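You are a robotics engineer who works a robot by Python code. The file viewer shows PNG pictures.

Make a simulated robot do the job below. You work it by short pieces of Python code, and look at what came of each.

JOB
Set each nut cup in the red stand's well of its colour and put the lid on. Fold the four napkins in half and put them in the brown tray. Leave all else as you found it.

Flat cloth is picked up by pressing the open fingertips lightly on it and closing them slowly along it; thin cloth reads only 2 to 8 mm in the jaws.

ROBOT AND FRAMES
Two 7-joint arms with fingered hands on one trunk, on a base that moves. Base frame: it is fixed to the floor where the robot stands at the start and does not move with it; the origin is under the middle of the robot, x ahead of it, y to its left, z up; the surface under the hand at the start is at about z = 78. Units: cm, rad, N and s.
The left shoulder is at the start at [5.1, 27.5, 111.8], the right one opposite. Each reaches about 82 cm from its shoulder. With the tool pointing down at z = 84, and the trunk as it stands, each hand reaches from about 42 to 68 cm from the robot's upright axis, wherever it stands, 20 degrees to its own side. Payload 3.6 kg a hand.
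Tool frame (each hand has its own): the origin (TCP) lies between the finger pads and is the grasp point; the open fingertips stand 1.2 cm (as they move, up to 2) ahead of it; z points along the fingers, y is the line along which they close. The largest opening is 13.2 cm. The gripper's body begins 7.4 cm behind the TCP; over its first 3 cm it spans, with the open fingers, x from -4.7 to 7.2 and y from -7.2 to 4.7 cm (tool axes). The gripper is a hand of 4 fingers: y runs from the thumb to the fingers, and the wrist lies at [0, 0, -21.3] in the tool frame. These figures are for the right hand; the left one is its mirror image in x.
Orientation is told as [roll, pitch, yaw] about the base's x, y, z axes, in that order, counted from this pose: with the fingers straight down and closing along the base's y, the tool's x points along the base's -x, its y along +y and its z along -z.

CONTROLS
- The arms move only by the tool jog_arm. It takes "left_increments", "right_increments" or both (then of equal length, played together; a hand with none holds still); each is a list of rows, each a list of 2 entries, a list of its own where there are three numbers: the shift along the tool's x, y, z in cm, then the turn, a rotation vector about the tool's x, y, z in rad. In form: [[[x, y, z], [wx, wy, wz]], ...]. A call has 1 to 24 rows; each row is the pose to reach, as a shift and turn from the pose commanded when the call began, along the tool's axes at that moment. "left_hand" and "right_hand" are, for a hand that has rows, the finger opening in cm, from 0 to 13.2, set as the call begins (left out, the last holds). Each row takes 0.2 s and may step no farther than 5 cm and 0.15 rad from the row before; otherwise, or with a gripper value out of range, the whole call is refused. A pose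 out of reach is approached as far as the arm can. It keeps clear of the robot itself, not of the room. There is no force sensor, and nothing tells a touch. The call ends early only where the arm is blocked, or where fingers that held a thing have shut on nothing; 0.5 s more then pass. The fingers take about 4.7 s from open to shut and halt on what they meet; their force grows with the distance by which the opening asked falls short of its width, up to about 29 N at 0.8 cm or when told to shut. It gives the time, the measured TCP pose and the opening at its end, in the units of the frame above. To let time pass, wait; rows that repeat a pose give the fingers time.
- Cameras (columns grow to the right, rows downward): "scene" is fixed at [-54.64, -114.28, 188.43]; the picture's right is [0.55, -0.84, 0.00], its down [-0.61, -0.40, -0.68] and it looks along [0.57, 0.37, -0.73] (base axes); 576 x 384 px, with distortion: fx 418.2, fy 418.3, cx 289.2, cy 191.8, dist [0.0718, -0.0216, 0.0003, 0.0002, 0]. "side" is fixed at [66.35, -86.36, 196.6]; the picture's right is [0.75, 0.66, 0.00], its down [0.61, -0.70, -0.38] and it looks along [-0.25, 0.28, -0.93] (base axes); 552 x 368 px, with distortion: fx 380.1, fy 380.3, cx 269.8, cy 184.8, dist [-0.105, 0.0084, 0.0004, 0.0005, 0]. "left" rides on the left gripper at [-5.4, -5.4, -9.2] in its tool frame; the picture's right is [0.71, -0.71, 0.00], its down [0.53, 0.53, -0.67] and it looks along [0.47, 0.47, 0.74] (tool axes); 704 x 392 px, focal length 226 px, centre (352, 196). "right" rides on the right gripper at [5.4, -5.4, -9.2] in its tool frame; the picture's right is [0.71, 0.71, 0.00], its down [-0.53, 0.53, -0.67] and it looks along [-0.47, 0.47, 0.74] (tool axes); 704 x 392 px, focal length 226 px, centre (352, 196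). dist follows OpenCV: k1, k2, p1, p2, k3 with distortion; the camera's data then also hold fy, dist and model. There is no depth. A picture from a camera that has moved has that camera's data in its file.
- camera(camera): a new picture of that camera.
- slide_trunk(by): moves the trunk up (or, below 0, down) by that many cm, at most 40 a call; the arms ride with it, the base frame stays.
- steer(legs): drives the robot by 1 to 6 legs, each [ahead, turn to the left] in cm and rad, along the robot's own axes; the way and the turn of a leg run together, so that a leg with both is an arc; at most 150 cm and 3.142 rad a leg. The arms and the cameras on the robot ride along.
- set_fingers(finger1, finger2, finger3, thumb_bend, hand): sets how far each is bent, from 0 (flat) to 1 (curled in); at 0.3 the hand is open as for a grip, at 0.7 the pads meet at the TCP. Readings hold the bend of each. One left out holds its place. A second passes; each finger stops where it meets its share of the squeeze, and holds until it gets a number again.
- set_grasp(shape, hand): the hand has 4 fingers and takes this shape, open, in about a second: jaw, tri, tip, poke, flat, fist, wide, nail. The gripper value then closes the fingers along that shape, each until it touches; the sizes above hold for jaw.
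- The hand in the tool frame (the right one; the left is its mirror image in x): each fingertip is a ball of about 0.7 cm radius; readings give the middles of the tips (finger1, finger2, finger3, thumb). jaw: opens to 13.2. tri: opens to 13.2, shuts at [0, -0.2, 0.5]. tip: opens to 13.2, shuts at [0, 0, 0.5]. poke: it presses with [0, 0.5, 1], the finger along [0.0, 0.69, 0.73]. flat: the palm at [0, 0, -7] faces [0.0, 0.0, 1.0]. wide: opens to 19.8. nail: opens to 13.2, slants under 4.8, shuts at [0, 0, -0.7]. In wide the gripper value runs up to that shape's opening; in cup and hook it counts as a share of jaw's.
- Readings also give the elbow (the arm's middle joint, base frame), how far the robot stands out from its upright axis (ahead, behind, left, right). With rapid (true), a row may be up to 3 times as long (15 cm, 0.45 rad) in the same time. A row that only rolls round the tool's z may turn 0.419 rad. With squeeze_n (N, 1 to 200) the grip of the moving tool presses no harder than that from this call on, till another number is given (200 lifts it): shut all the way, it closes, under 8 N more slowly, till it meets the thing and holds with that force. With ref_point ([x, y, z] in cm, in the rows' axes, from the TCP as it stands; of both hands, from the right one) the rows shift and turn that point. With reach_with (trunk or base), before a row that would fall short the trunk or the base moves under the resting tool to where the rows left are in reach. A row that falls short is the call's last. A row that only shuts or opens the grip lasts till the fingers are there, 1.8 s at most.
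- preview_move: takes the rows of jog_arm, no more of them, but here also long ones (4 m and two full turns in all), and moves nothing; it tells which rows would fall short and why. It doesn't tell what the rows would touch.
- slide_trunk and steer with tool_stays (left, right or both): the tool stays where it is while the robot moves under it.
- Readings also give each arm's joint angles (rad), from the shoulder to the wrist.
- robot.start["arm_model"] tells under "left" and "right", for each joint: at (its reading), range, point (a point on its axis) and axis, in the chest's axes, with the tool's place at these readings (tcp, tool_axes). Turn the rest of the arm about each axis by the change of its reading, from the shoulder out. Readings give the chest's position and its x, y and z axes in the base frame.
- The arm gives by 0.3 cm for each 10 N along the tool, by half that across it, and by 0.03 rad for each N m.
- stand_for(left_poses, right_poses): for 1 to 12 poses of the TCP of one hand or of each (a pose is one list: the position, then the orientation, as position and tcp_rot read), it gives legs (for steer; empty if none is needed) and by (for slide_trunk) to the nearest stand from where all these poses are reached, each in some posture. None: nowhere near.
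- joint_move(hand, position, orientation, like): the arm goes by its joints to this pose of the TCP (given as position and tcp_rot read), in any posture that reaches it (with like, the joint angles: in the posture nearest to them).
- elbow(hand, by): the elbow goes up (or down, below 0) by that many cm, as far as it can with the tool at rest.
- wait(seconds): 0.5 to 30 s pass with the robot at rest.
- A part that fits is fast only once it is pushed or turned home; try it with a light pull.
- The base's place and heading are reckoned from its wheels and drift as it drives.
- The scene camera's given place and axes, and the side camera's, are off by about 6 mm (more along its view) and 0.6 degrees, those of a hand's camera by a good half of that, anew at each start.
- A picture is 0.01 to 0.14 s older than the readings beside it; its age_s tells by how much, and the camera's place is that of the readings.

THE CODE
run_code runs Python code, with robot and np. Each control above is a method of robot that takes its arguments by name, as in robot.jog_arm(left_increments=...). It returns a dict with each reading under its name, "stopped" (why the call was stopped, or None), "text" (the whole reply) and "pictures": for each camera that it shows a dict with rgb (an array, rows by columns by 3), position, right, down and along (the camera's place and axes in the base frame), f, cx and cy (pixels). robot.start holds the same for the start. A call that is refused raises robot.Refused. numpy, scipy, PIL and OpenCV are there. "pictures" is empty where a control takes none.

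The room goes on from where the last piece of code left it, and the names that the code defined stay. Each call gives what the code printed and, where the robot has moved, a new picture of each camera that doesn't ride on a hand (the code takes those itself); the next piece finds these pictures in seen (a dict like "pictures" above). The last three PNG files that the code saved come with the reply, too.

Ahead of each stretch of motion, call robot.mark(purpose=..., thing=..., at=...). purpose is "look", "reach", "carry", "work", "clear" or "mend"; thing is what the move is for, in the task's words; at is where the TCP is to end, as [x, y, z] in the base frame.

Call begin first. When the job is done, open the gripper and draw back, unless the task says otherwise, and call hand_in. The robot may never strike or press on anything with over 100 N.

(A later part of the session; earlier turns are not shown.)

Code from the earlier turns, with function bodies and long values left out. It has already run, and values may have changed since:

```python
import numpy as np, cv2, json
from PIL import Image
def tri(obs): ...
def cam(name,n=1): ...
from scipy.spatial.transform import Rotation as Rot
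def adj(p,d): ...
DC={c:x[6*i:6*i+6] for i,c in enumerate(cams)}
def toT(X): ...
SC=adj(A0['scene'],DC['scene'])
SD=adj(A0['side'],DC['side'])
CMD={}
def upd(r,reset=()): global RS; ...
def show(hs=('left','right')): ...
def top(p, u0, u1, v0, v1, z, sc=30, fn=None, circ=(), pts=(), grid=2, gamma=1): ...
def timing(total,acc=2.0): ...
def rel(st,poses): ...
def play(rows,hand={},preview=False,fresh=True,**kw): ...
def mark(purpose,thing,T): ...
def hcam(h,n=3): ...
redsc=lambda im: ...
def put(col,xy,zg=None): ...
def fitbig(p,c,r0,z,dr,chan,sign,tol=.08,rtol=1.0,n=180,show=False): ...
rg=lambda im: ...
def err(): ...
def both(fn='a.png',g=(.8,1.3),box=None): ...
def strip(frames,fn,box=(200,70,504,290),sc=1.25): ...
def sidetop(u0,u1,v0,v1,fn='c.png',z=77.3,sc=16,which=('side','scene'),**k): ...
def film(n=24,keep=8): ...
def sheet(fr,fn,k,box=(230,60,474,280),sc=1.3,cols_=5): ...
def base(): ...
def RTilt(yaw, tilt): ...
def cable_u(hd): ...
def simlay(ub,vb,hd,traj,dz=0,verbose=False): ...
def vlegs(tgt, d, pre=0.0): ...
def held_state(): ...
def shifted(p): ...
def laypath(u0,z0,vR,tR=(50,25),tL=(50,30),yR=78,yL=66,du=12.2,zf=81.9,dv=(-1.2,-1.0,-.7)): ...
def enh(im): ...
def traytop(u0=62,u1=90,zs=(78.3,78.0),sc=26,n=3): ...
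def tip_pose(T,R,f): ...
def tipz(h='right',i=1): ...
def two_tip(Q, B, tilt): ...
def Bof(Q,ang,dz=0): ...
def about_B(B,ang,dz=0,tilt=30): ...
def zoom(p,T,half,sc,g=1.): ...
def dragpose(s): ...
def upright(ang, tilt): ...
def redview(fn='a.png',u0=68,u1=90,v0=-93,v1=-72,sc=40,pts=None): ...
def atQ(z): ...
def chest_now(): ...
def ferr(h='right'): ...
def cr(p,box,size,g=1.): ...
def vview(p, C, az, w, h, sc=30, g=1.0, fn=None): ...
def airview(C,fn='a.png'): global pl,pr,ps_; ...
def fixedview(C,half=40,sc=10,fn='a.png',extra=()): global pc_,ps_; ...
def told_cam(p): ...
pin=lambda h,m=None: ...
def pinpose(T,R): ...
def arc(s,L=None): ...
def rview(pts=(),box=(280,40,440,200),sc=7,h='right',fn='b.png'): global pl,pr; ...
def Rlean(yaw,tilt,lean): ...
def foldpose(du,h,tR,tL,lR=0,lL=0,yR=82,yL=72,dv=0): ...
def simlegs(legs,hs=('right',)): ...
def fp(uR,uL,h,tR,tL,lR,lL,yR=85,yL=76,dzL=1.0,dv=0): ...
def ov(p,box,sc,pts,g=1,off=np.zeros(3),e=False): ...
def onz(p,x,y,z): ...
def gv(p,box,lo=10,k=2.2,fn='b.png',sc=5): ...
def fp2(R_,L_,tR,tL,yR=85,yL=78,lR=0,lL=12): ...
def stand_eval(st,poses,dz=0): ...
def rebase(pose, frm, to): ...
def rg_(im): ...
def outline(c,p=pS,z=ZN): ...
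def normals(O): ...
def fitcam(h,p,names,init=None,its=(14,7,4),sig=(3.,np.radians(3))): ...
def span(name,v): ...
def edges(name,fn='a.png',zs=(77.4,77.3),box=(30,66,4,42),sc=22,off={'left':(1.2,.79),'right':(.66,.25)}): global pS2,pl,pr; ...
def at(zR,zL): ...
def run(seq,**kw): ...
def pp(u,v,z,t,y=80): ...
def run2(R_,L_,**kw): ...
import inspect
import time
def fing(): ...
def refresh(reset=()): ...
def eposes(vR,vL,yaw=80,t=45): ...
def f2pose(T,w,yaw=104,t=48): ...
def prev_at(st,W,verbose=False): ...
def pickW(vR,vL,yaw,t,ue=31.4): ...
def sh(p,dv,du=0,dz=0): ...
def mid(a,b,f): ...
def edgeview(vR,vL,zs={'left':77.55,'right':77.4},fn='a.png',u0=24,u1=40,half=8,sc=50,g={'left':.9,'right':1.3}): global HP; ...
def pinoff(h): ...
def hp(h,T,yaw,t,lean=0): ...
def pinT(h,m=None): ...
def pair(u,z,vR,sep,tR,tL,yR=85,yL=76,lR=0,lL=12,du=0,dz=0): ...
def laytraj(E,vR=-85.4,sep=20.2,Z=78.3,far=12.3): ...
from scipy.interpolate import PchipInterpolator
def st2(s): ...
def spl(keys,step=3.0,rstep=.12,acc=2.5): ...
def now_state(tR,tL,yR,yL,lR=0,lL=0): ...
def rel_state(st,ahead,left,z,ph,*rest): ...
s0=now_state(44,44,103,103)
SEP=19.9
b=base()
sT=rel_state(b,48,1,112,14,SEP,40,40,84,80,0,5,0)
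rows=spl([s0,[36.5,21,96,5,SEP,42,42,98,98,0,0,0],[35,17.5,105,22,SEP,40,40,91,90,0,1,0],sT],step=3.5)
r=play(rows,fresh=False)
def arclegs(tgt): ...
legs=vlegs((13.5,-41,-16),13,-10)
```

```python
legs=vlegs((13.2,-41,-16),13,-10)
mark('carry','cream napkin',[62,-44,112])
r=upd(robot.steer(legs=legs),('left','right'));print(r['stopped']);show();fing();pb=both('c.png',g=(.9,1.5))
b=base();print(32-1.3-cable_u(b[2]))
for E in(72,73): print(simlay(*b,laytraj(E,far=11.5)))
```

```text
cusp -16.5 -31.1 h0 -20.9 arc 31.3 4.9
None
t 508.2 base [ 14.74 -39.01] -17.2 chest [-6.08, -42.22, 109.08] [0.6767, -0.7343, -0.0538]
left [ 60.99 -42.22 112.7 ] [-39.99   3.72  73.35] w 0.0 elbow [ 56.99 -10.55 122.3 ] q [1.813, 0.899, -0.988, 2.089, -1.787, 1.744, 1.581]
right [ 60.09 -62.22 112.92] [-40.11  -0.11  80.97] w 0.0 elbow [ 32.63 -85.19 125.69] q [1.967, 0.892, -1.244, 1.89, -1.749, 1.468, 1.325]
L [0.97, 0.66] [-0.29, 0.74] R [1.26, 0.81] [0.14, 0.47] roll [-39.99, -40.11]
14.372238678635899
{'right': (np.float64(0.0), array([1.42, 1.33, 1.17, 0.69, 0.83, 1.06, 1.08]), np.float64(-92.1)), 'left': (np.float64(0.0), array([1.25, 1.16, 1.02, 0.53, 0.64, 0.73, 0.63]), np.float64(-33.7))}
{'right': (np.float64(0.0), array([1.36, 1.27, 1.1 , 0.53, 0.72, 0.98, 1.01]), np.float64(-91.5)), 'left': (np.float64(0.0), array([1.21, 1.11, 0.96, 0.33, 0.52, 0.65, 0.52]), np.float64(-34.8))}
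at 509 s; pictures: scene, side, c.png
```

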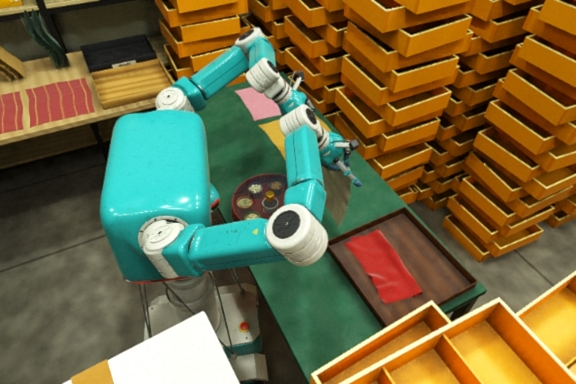

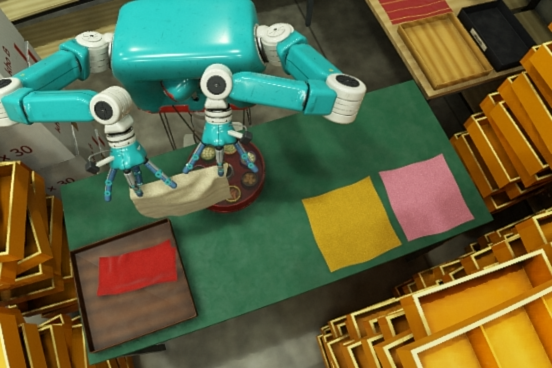

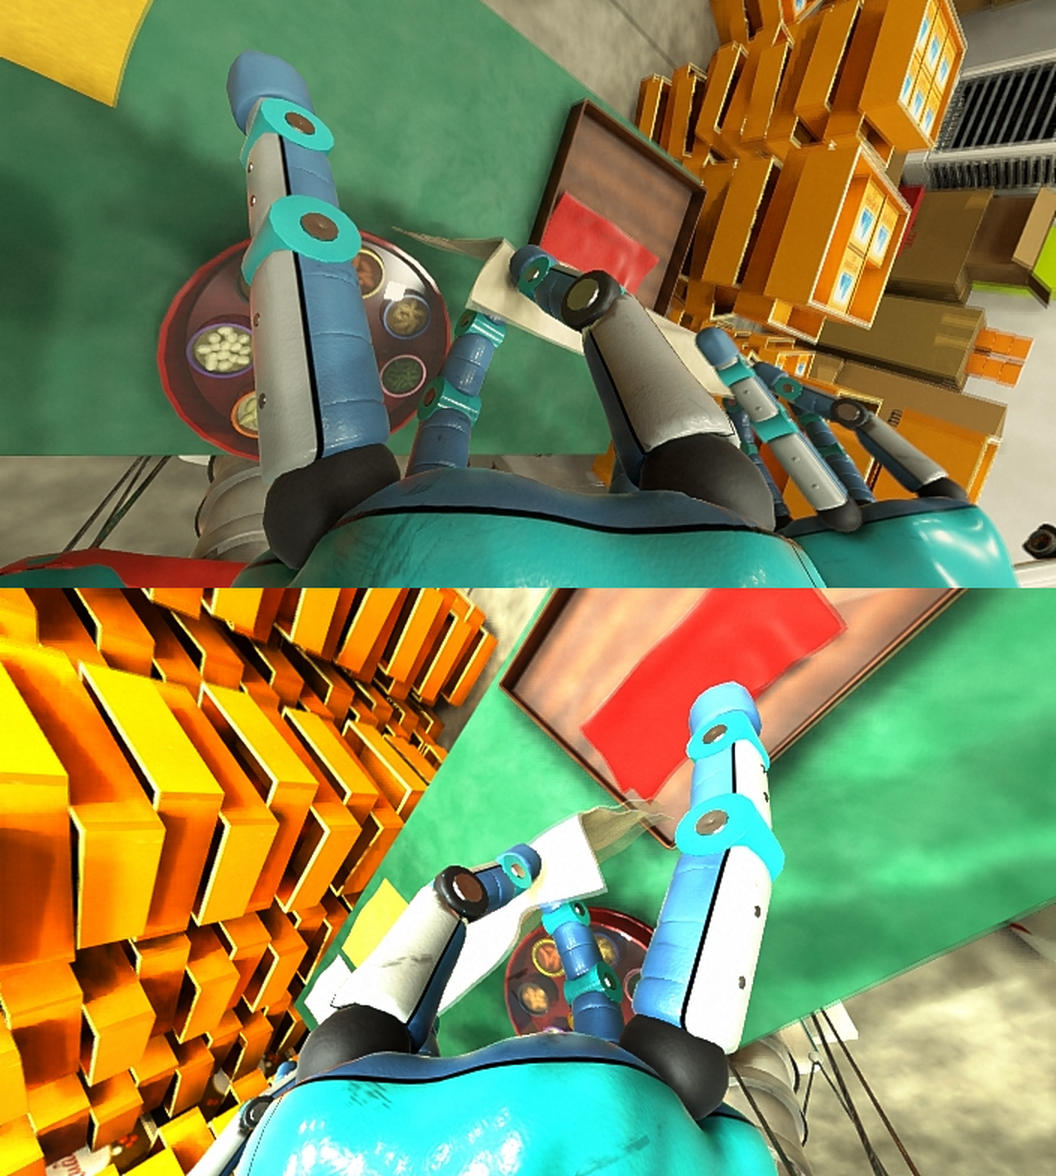

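```python
ps=[hcam('left',3),hcam('right',3)];sd=adj(cam('side',3),DC['side'])
ims=[top(p,52,94,-98,-56,z,18,None,grid=2,gamma=g) for p,z,g in zip(ps,(80.75,80.6),(.8,1.1))]
Image.fromarray(np.hstack(ims)).save('a.png')
ims=[top(sd,52,94,-98,-56,z,18,None,grid=2,gamma=.7) for z in (80.3,78.2)]
Image.fromarray(np.hstack(ims)).save('b.png')
```

```text
at 513 s; pictures: a.png, b.png
```

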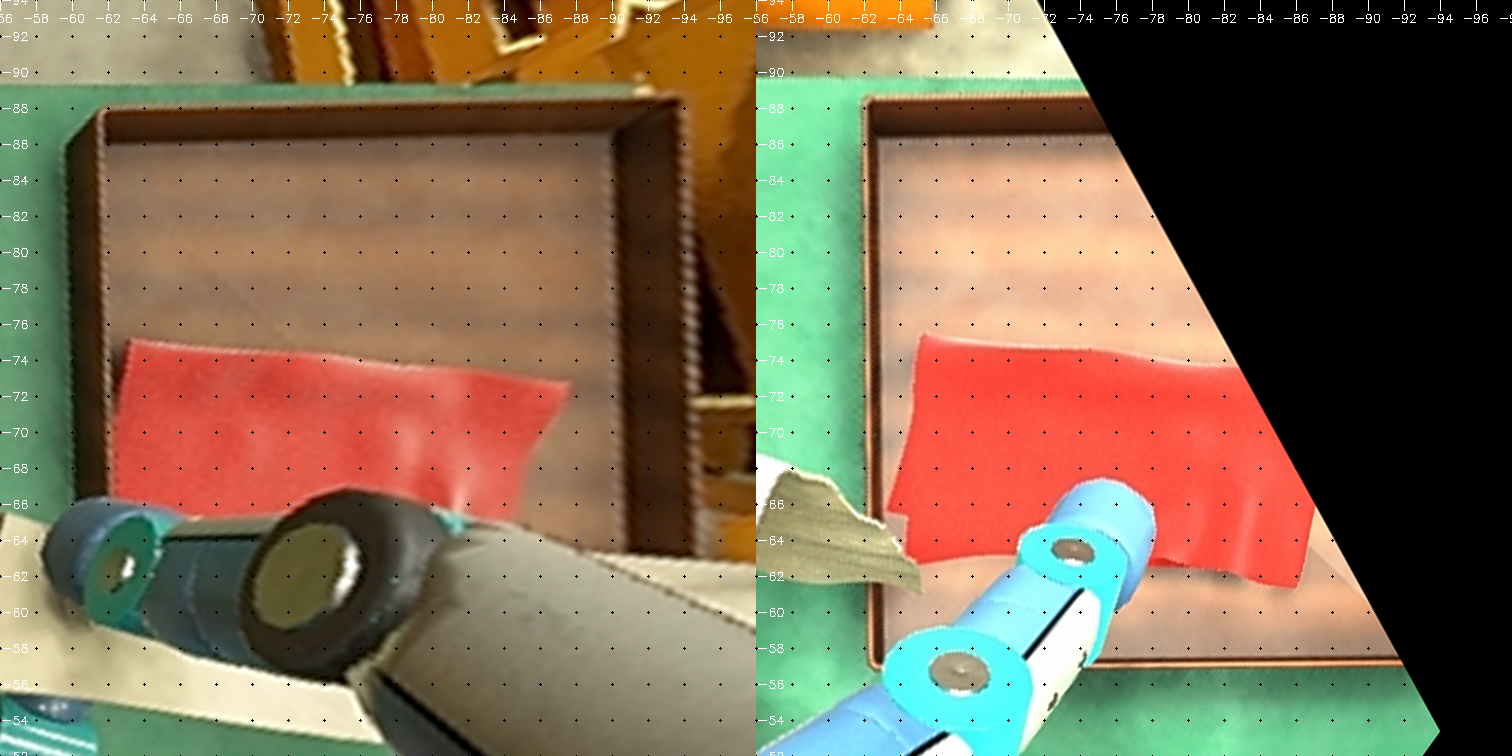

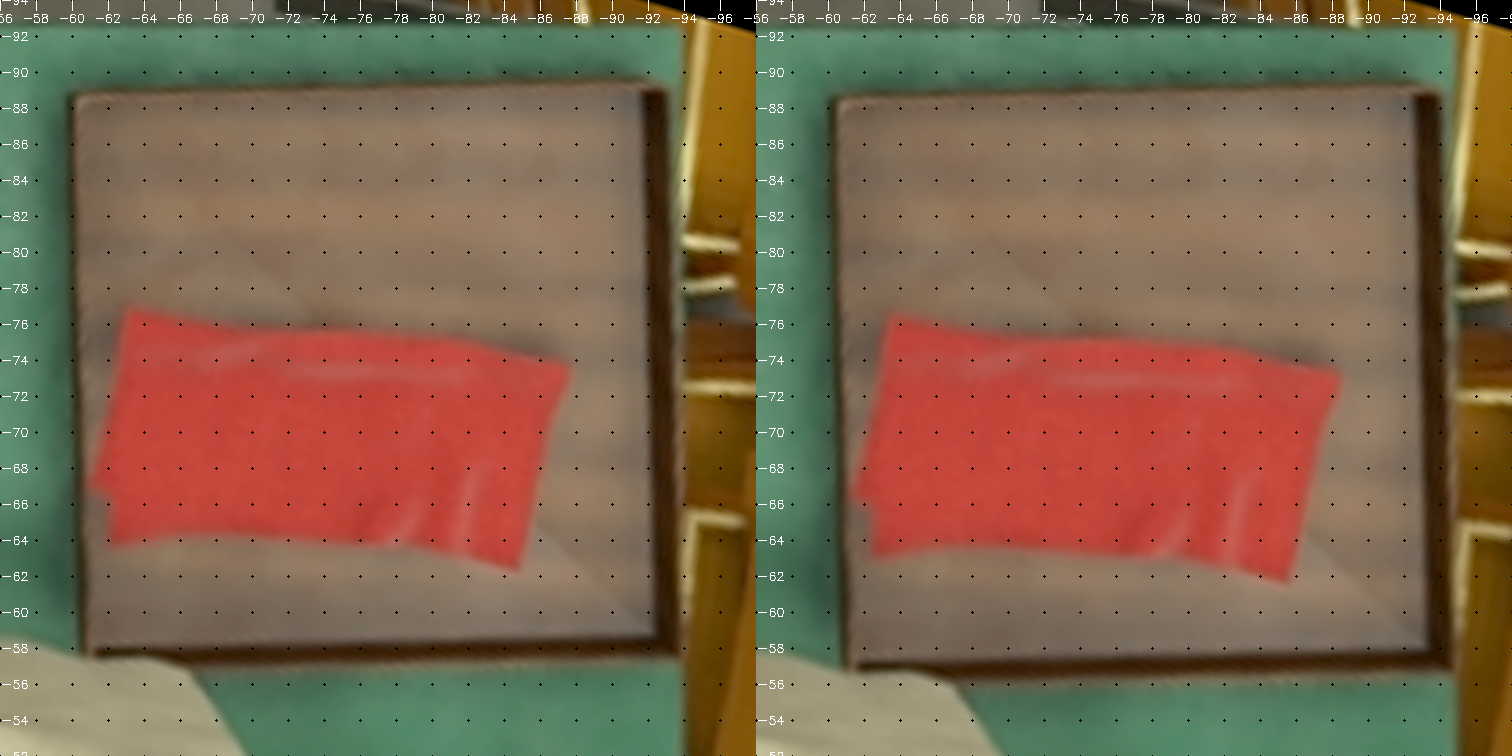

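```python
s0=now_state(40,40,80.97,76.8,0,5);print(np.round(s0,1))
VM=-75.55;SEP=19.9
sH=[72.0,VM,103.6,0,SEP,45,48,84,76,0,12,.15]
rows=spl([s0,[66,-64,110.5,-1,SEP,42,44,83,77,0,8,0],[71,-74,107.2,0,SEP,44,47,84,76,0,11,0],sH],step=2.6,acc=4)
print(len(rows['left']));r=play(rows,preview=True,fresh=False)
if 'every row' in r['text']:
    mark('carry','cream napkin',toT(rows['left'][-1][0]))
    r=play(rows,fresh=False);print(r['stopped']);show();time.sleep(1.5);pb=both('c.png',g=(.9,1.5))
```

```text
[ 60.6 -52.3 112.   -3.4  19.9  40.   40.   84.4  80.2   0.    5.   -0. ]
15
every row is in reach
None
t 518.7 base [ 14.74 -39.01] -17.2 chest [-6.05, -42.22, 109.09] [0.6766, -0.7343, -0.0539]
left [ 71.8  -65.42 104.49] [-48.82   7.91  66.76] w 0.0 elbow [ 55.51 -28.58 115.79] q [1.778, 0.286, -1.229, 1.21, -2.227, 1.257, 1.347]
right [ 72.06 -85.55 104.6 ] [-45.09  -0.11  84.18] w 0.0 elbow [ 29.37 -92.15 116.99] q [1.599, 1.075, -1.279, 1.419, -1.808, 0.969, 0.606]
at 521 s; pictures: scene, side, c.png
```

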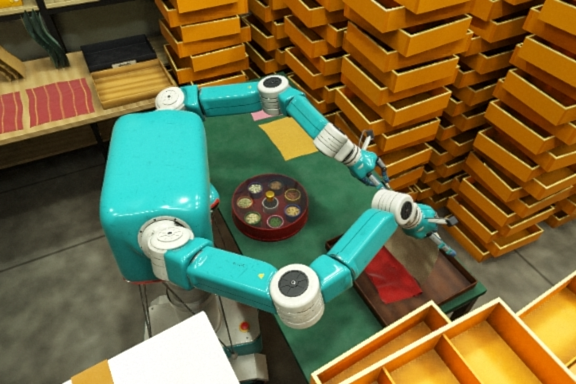

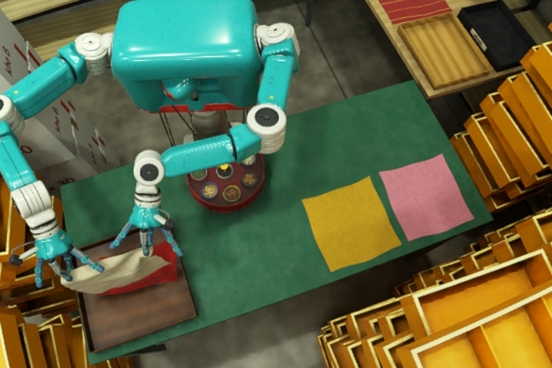

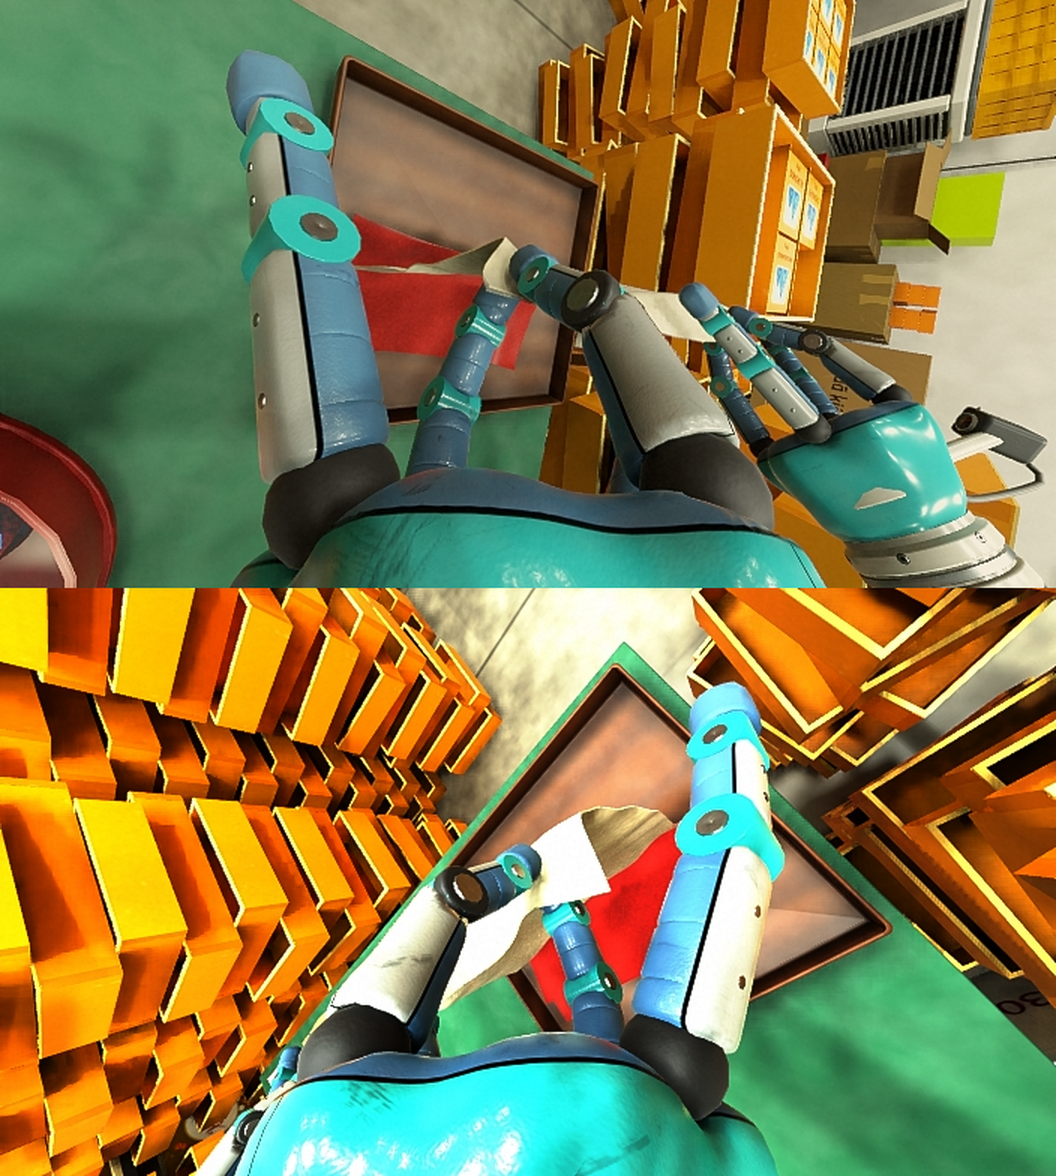

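```python
def zoom2(fn='a.png'):
    global SD,SC
    SD=adj(cam('side',4),DC['side']);SC=adj(cam('scene',4),DC['scene'])
    a=cv2.resize(SD['rgb'][200:360,40:220],None,fx=5,fy=5,interpolation=cv2.INTER_CUBIC);b_=cv2.resize(SC['rgb'][170:330,310:490],None,fx=5,fy=5,interpolation=cv2.INTER_CUBIC)
    Image.fromarray((255*(np.hstack([a,b_])/255.)**.7).astype(np.uint8)).save(fn)
zoom2()
ps=[hcam('left',3),hcam('right',3)]
ims=[top(p,60,90,-94,-58,80.0,20,None,grid=2,gamma=g) for p,g in zip(ps,(.8,1.1))]
Image.fromarray(np.hstack(ims+[top(SD,60,90,-94,-58,79.7,20,None,grid=2,gamma=.7)])).save('b.png')
```

```text
at 526 s; pictures: a.png
```

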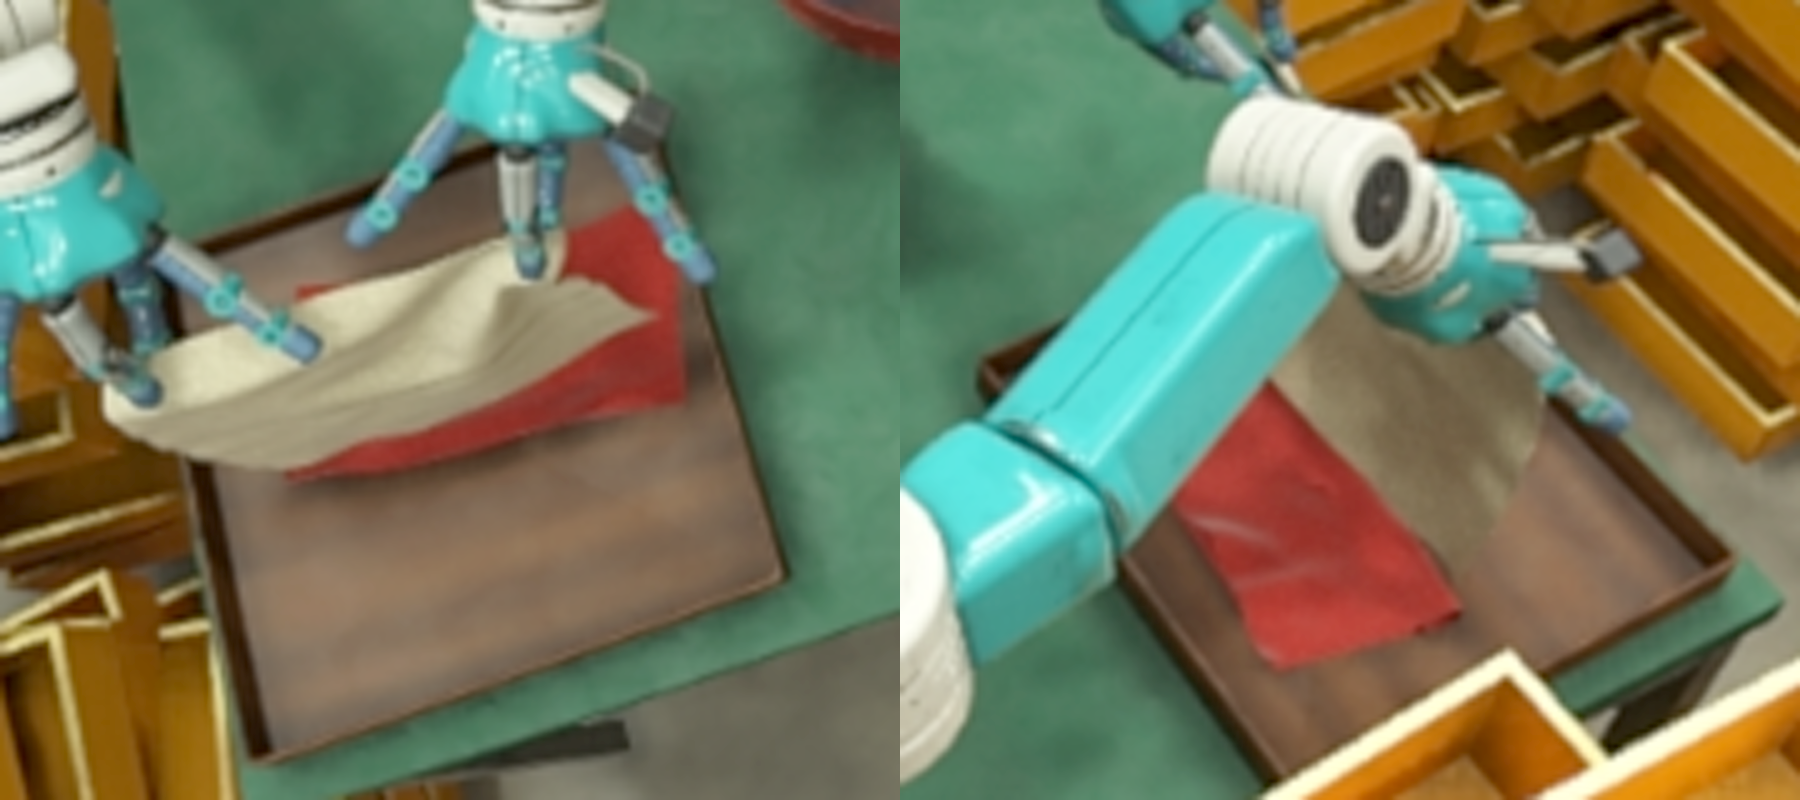

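```python
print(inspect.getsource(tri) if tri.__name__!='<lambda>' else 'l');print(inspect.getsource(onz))
for z in(79,80,81,82): print(z,onz(SD,99.6,293.6,z),onz(SC,422.2,286,z),'L',onz(SD,170.6,263,z),'mid',onz(SD,135,282,z))
ims=[top(p,60,90,-94,-58,80.5,16,None,grid=2,gamma=g) for p,g in zip(ps,(.8,1.1))]
Image.fromarray(np.hstack(ims+[top(SD,60,90,-94,-58,80.2,16,None,grid=2,gamma=.7)])).save('d.png')
```

```text
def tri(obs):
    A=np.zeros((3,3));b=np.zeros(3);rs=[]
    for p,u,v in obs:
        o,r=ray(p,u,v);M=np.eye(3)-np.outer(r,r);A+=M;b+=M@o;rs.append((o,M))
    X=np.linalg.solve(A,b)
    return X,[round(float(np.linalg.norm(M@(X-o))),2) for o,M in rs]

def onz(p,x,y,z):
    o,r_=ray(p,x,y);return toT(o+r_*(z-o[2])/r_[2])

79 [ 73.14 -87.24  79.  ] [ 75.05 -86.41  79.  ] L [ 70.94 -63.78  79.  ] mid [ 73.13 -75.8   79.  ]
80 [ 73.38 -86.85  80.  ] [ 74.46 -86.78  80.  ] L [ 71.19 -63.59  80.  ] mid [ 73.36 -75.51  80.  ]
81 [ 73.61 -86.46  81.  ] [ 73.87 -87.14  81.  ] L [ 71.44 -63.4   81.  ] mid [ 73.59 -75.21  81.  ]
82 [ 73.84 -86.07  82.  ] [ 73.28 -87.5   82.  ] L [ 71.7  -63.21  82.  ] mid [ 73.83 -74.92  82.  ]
at 526 s; pictures: d.png
```

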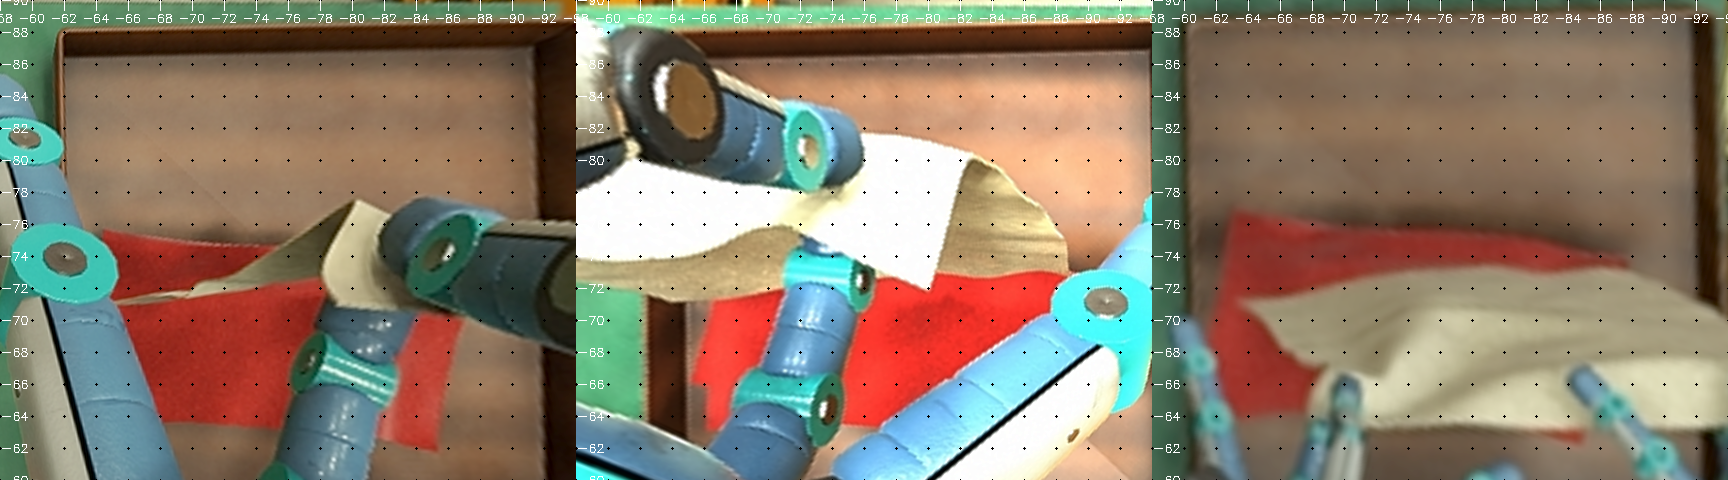

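```python
E=73.4;Z=78.6
rows=spl([sH,[E-.3,VM,Z+23.4,-1.5,SEP,45,48,85,77,0,12,.15],[E+1.0,VM,Z+22.0,-1.5,SEP,46,49,85,77,0,12,.15],[E+3.7,VM,Z+19.4,-1,SEP,48,50,85,77,0,12,.15],[E+11.3,VM,Z+11.4,0,SEP,52,53,82,75,0,14,.15]],step=1.7,acc=2.5)
sF=[E+11.3,VM,Z+11.4,0,SEP,52,53,82,75,0,14,.15]
print(len(rows['left']));r=play(rows,preview=True,fresh=False)
if 'every row' in r['text']:
    mark('work','cream napkin: lay it in the brown tray and fold it in half',toT(rows['left'][-1][0]))
    r=play(rows,fresh=False);print(r['stopped']);show();zoom2()
    ps=[hcam('left',3),hcam('right',3)]
    ims=[top(p,62,92,-94,-58,79.0,22,None,grid=2,gamma=g) for p,g in zip(ps,(.8,1.1))]
    Image.fromarray(np.hstack(ims)).save('b.png')
```

```text
13
every row is in reach
None
t 531.9 base [ 14.74 -39.01] -17.2 chest [-6.04, -42.23, 109.09] [0.6767, -0.7343, -0.0541]
left [ 84.5  -65.32  90.85] [-53.69   8.31  63.95] w 0.0 elbow [ 52.97 -32.82 107.  ] q [1.569, 0.052, -1.3, 0.504, -2.276, 0.679, 1.016]
right [ 84.67 -85.52  90.91] [-51.91   0.29  82.06] w 0.0 elbow [ 39.28 -81.12 107.4 ] q [1.447, 0.525, -1.283, 0.586, -1.845, 0.578, 0.319]
at 535 s; pictures: scene, side, a.png, b.png
```

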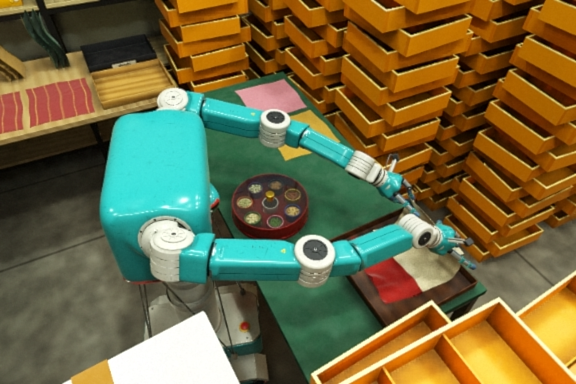

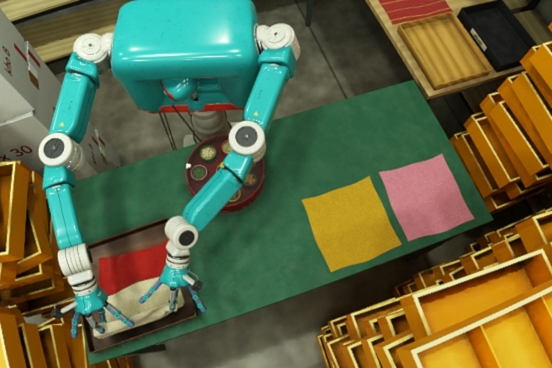

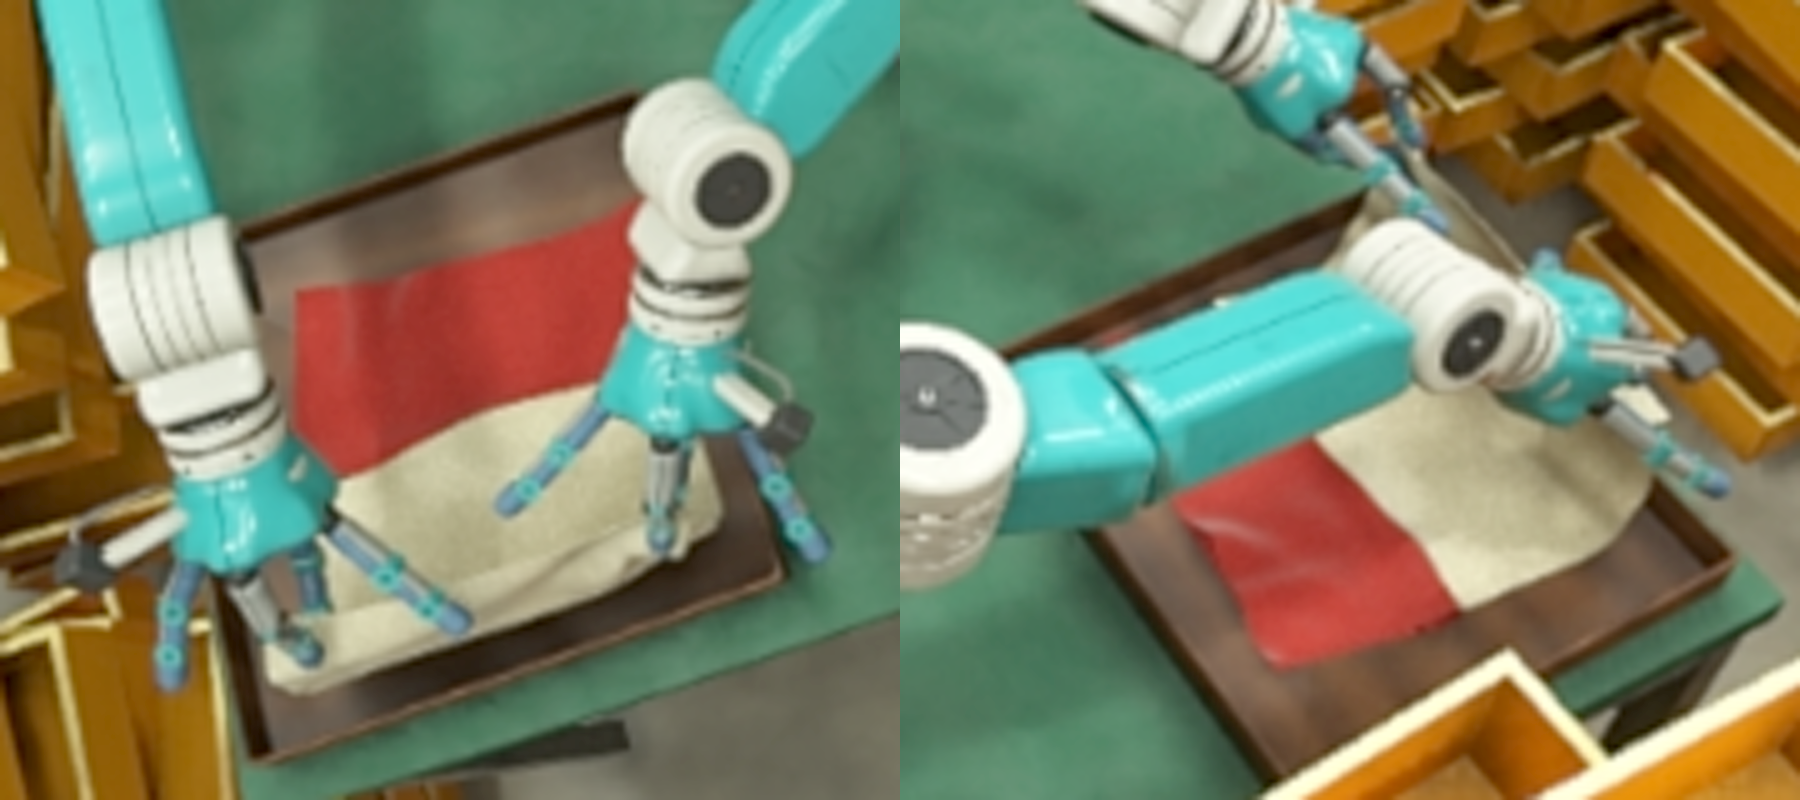

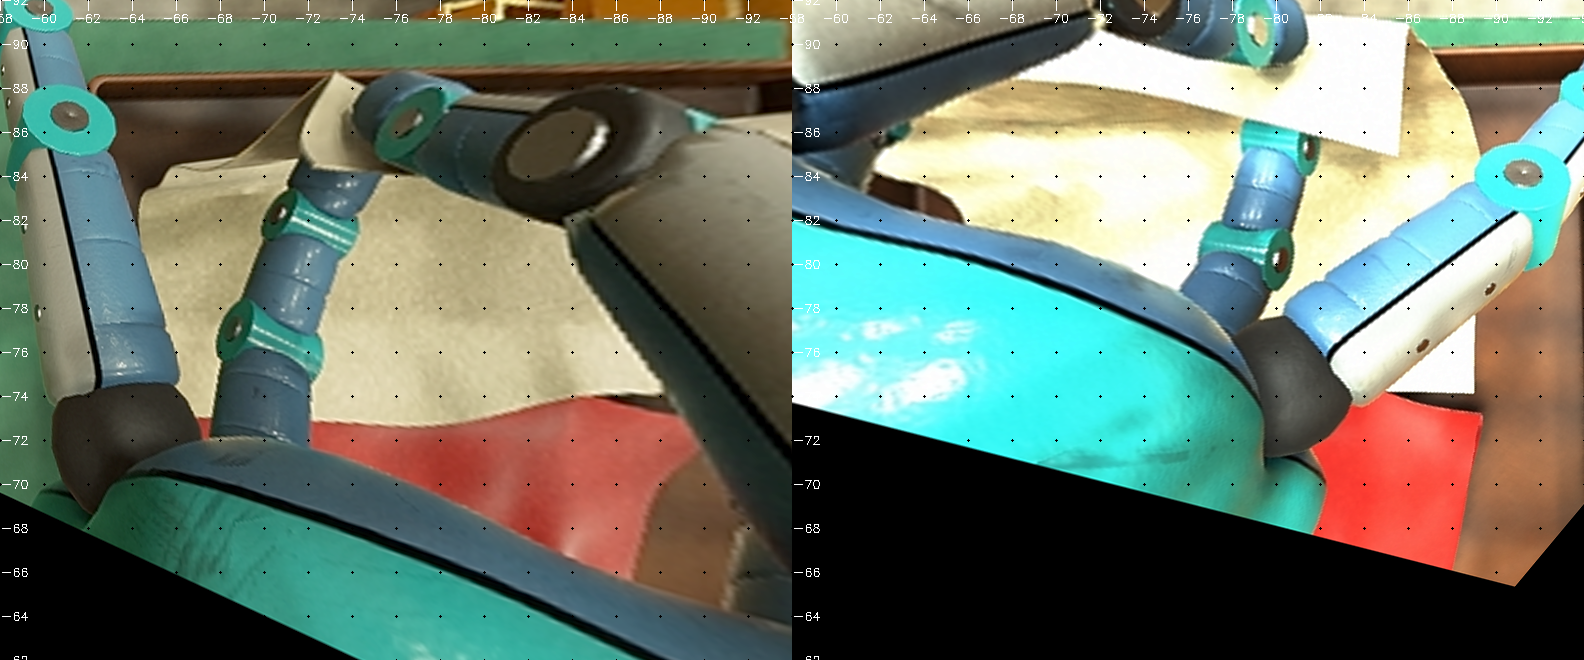

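```python
print('left corner',onz(SC,374,230,79.2),'right corner',onz(SC,422,292,78))
sE=[75.35,-76.05,80.5,4.3,20.15,35,32,82,75,-8,7,.8]
rows=spl([sF,[82.0,-75.7,87.8,1,SEP,47,47,82,75,-1,12,.3],[78.0,-75.9,84.5,3,20.0,41,39,82,75,-5,9,.5],sE],step=1.6,acc=2.5)
print(len(rows['left']));r=play(rows,preview=True,fresh=False)
if 'every row' in r['text']:
    mark('work','cream napkin: fold it in half in the brown tray',toT(rows['left'][-1][0]))
    r=play(rows,fresh=False);print(r['stopped']);ferr('left');ferr('right');zoom2()
    ps=both('c.png',g=(.9,1.5))
    ims=[top(p,66,90,-94,-58,z,22,None,grid=2,gamma=g) for p,g,z in zip(ps,(.8,1.5),(79.6,78.5))]
    Image.fromarray(np.hstack(ims)).save('b.png')
```

```text
left corner [ 74.31 -62.97  79.2 ] right corner [ 74.29 -87.6   78.  ]
11
left hand would fall short: row 9, 10, 11 (row 9: the arm would meet the robot's body; short by 0.6 cm and 0.017 rad; the last pose is in reach with the trunk moved by -5.0 cm; with reach_with the robot looks for a place from which the rows are in reach)
left fingertips at the last pose, as now bent (base frame): [[37.5, -88.4, 81.2], [31.3, -94.0, 81.0], [25.9, -100.2, 82.9], [32.0, -94.7, 81.6]]
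right fingertips at the last pose, as now bent (base frame): [[18.6, -118.8, 82.0], [22.6, -112.4, 80.1], [28.3, -106.2, 80.4], [23.2, -112.8, 81.0]]
at 537 s; pictures: scene, side
```

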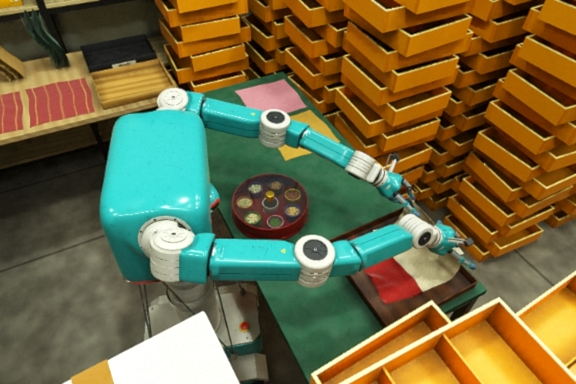

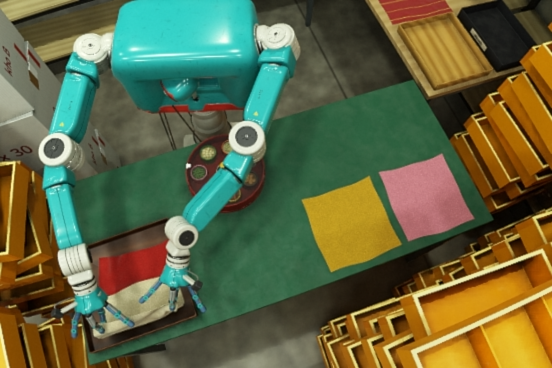

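```python
def pv(rows):
    ix=np.unique(np.linspace(0,len(rows['left'])-1,min(len(rows['left']),24)).round().astype(int))
    r=robot.preview_move(**{h+'_increments':rel(CMD[h],[rows[h][i] for i in ix]) for h in rows});return ' | '.join(x[:150] for x in r['text'].split('\n') if 'fingertips' not in x)
for tL,yL,lL in[(32,72,12),(28,72,14),(32,68,14),(26,70,10),(32,72,18),(25,72,18)]:
    sE=[75.35,-76.05,80.5,4.3,20.15,35,tL,82,yL,-8,lL,.8];sW=list(sE);sW[0]-=3;sW[2]+=.7
    rows=spl([sF,[82.0,-75.7,87.8,1,SEP,47,46,82,74,-1,14,.3],[78.0,-75.9,84.5,3,20.0,41,(tL+44)/2,82,(yL+74)/2,-5,(lL+14)/2,.5],sE,sW],step=1.6,acc=2.5)
    print(tL,yL,lL,len(rows['left']),pv(rows))
```

```text
32 72 12 13 every row is in reach
28 72 14 13 every row is in reach
32 68 14 13 every row is in reach
26 70 10 13 left hand would fall short: row 9, 10 (row 9: the arm would meet the robot's body; short by 1.3 cm and 0.052 rad; another posture of the arm reaches t
32 72 18 13 every row is in reach
25 72 18 13 every row is in reach
at 541 s; pictures: scene, side
```

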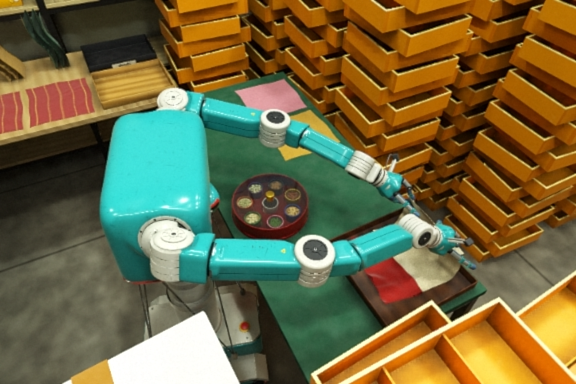

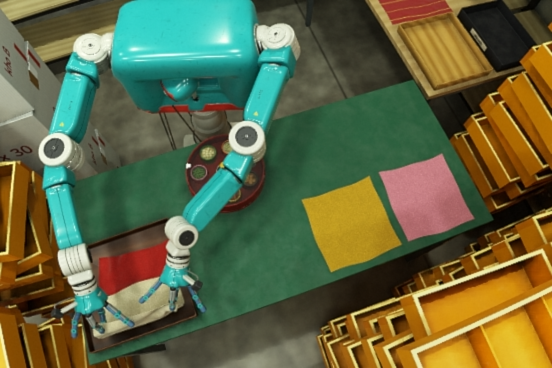

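```python
sE=[75.55,-76.05,80.5,3.0,20.15,35,32,83,73,-8,13,.8]
rows=spl([sF,[82.0,-75.7,87.8,1,SEP,47,46,82,74,-1,14,.3],[78.1,-75.9,84.5,2.2,20.0,41,38,82,73,-5,13.5,.5],sE],step=1.6,acc=2.5)
t=pv(rows);print(t)
if 'every row' in t:
    mark('work','cream napkin: fold it in half in the brown tray',toT(rows['left'][-1][0]))
    r=play(rows,fresh=False);print(r['stopped']);ferr('left');ferr('right');zoom2()
    ps=both('c.png',g=(.9,1.5))
    ims=[top(p,66,90,-94,-58,z,22,None,grid=2,gamma=g) for p,g,z in zip(ps,(.8,1.5),(79.6,78.5))]
    Image.fromarray(np.hstack(ims)).save('b.png')
```

```text
every row is in reach
None
tips [[77.96, -58.12, 80.53], [74.48, -65.78, 81.07], [72.08, -73.34, 83.7], [75.56, -66.05, 81.67]] err [0.   0.08 0.07] [0.13 0.08 0.12]
tips [[75.41, -93.58, 82.02], [75.63, -86.06, 80.13], [77.57, -77.81, 80.43], [76.49, -86.11, 81.06]] err [-0.03  0.02  0.06] [0.24 0.11 0.09]
at 548 s; pictures: scene, side, a.png, c.png, b.png
```

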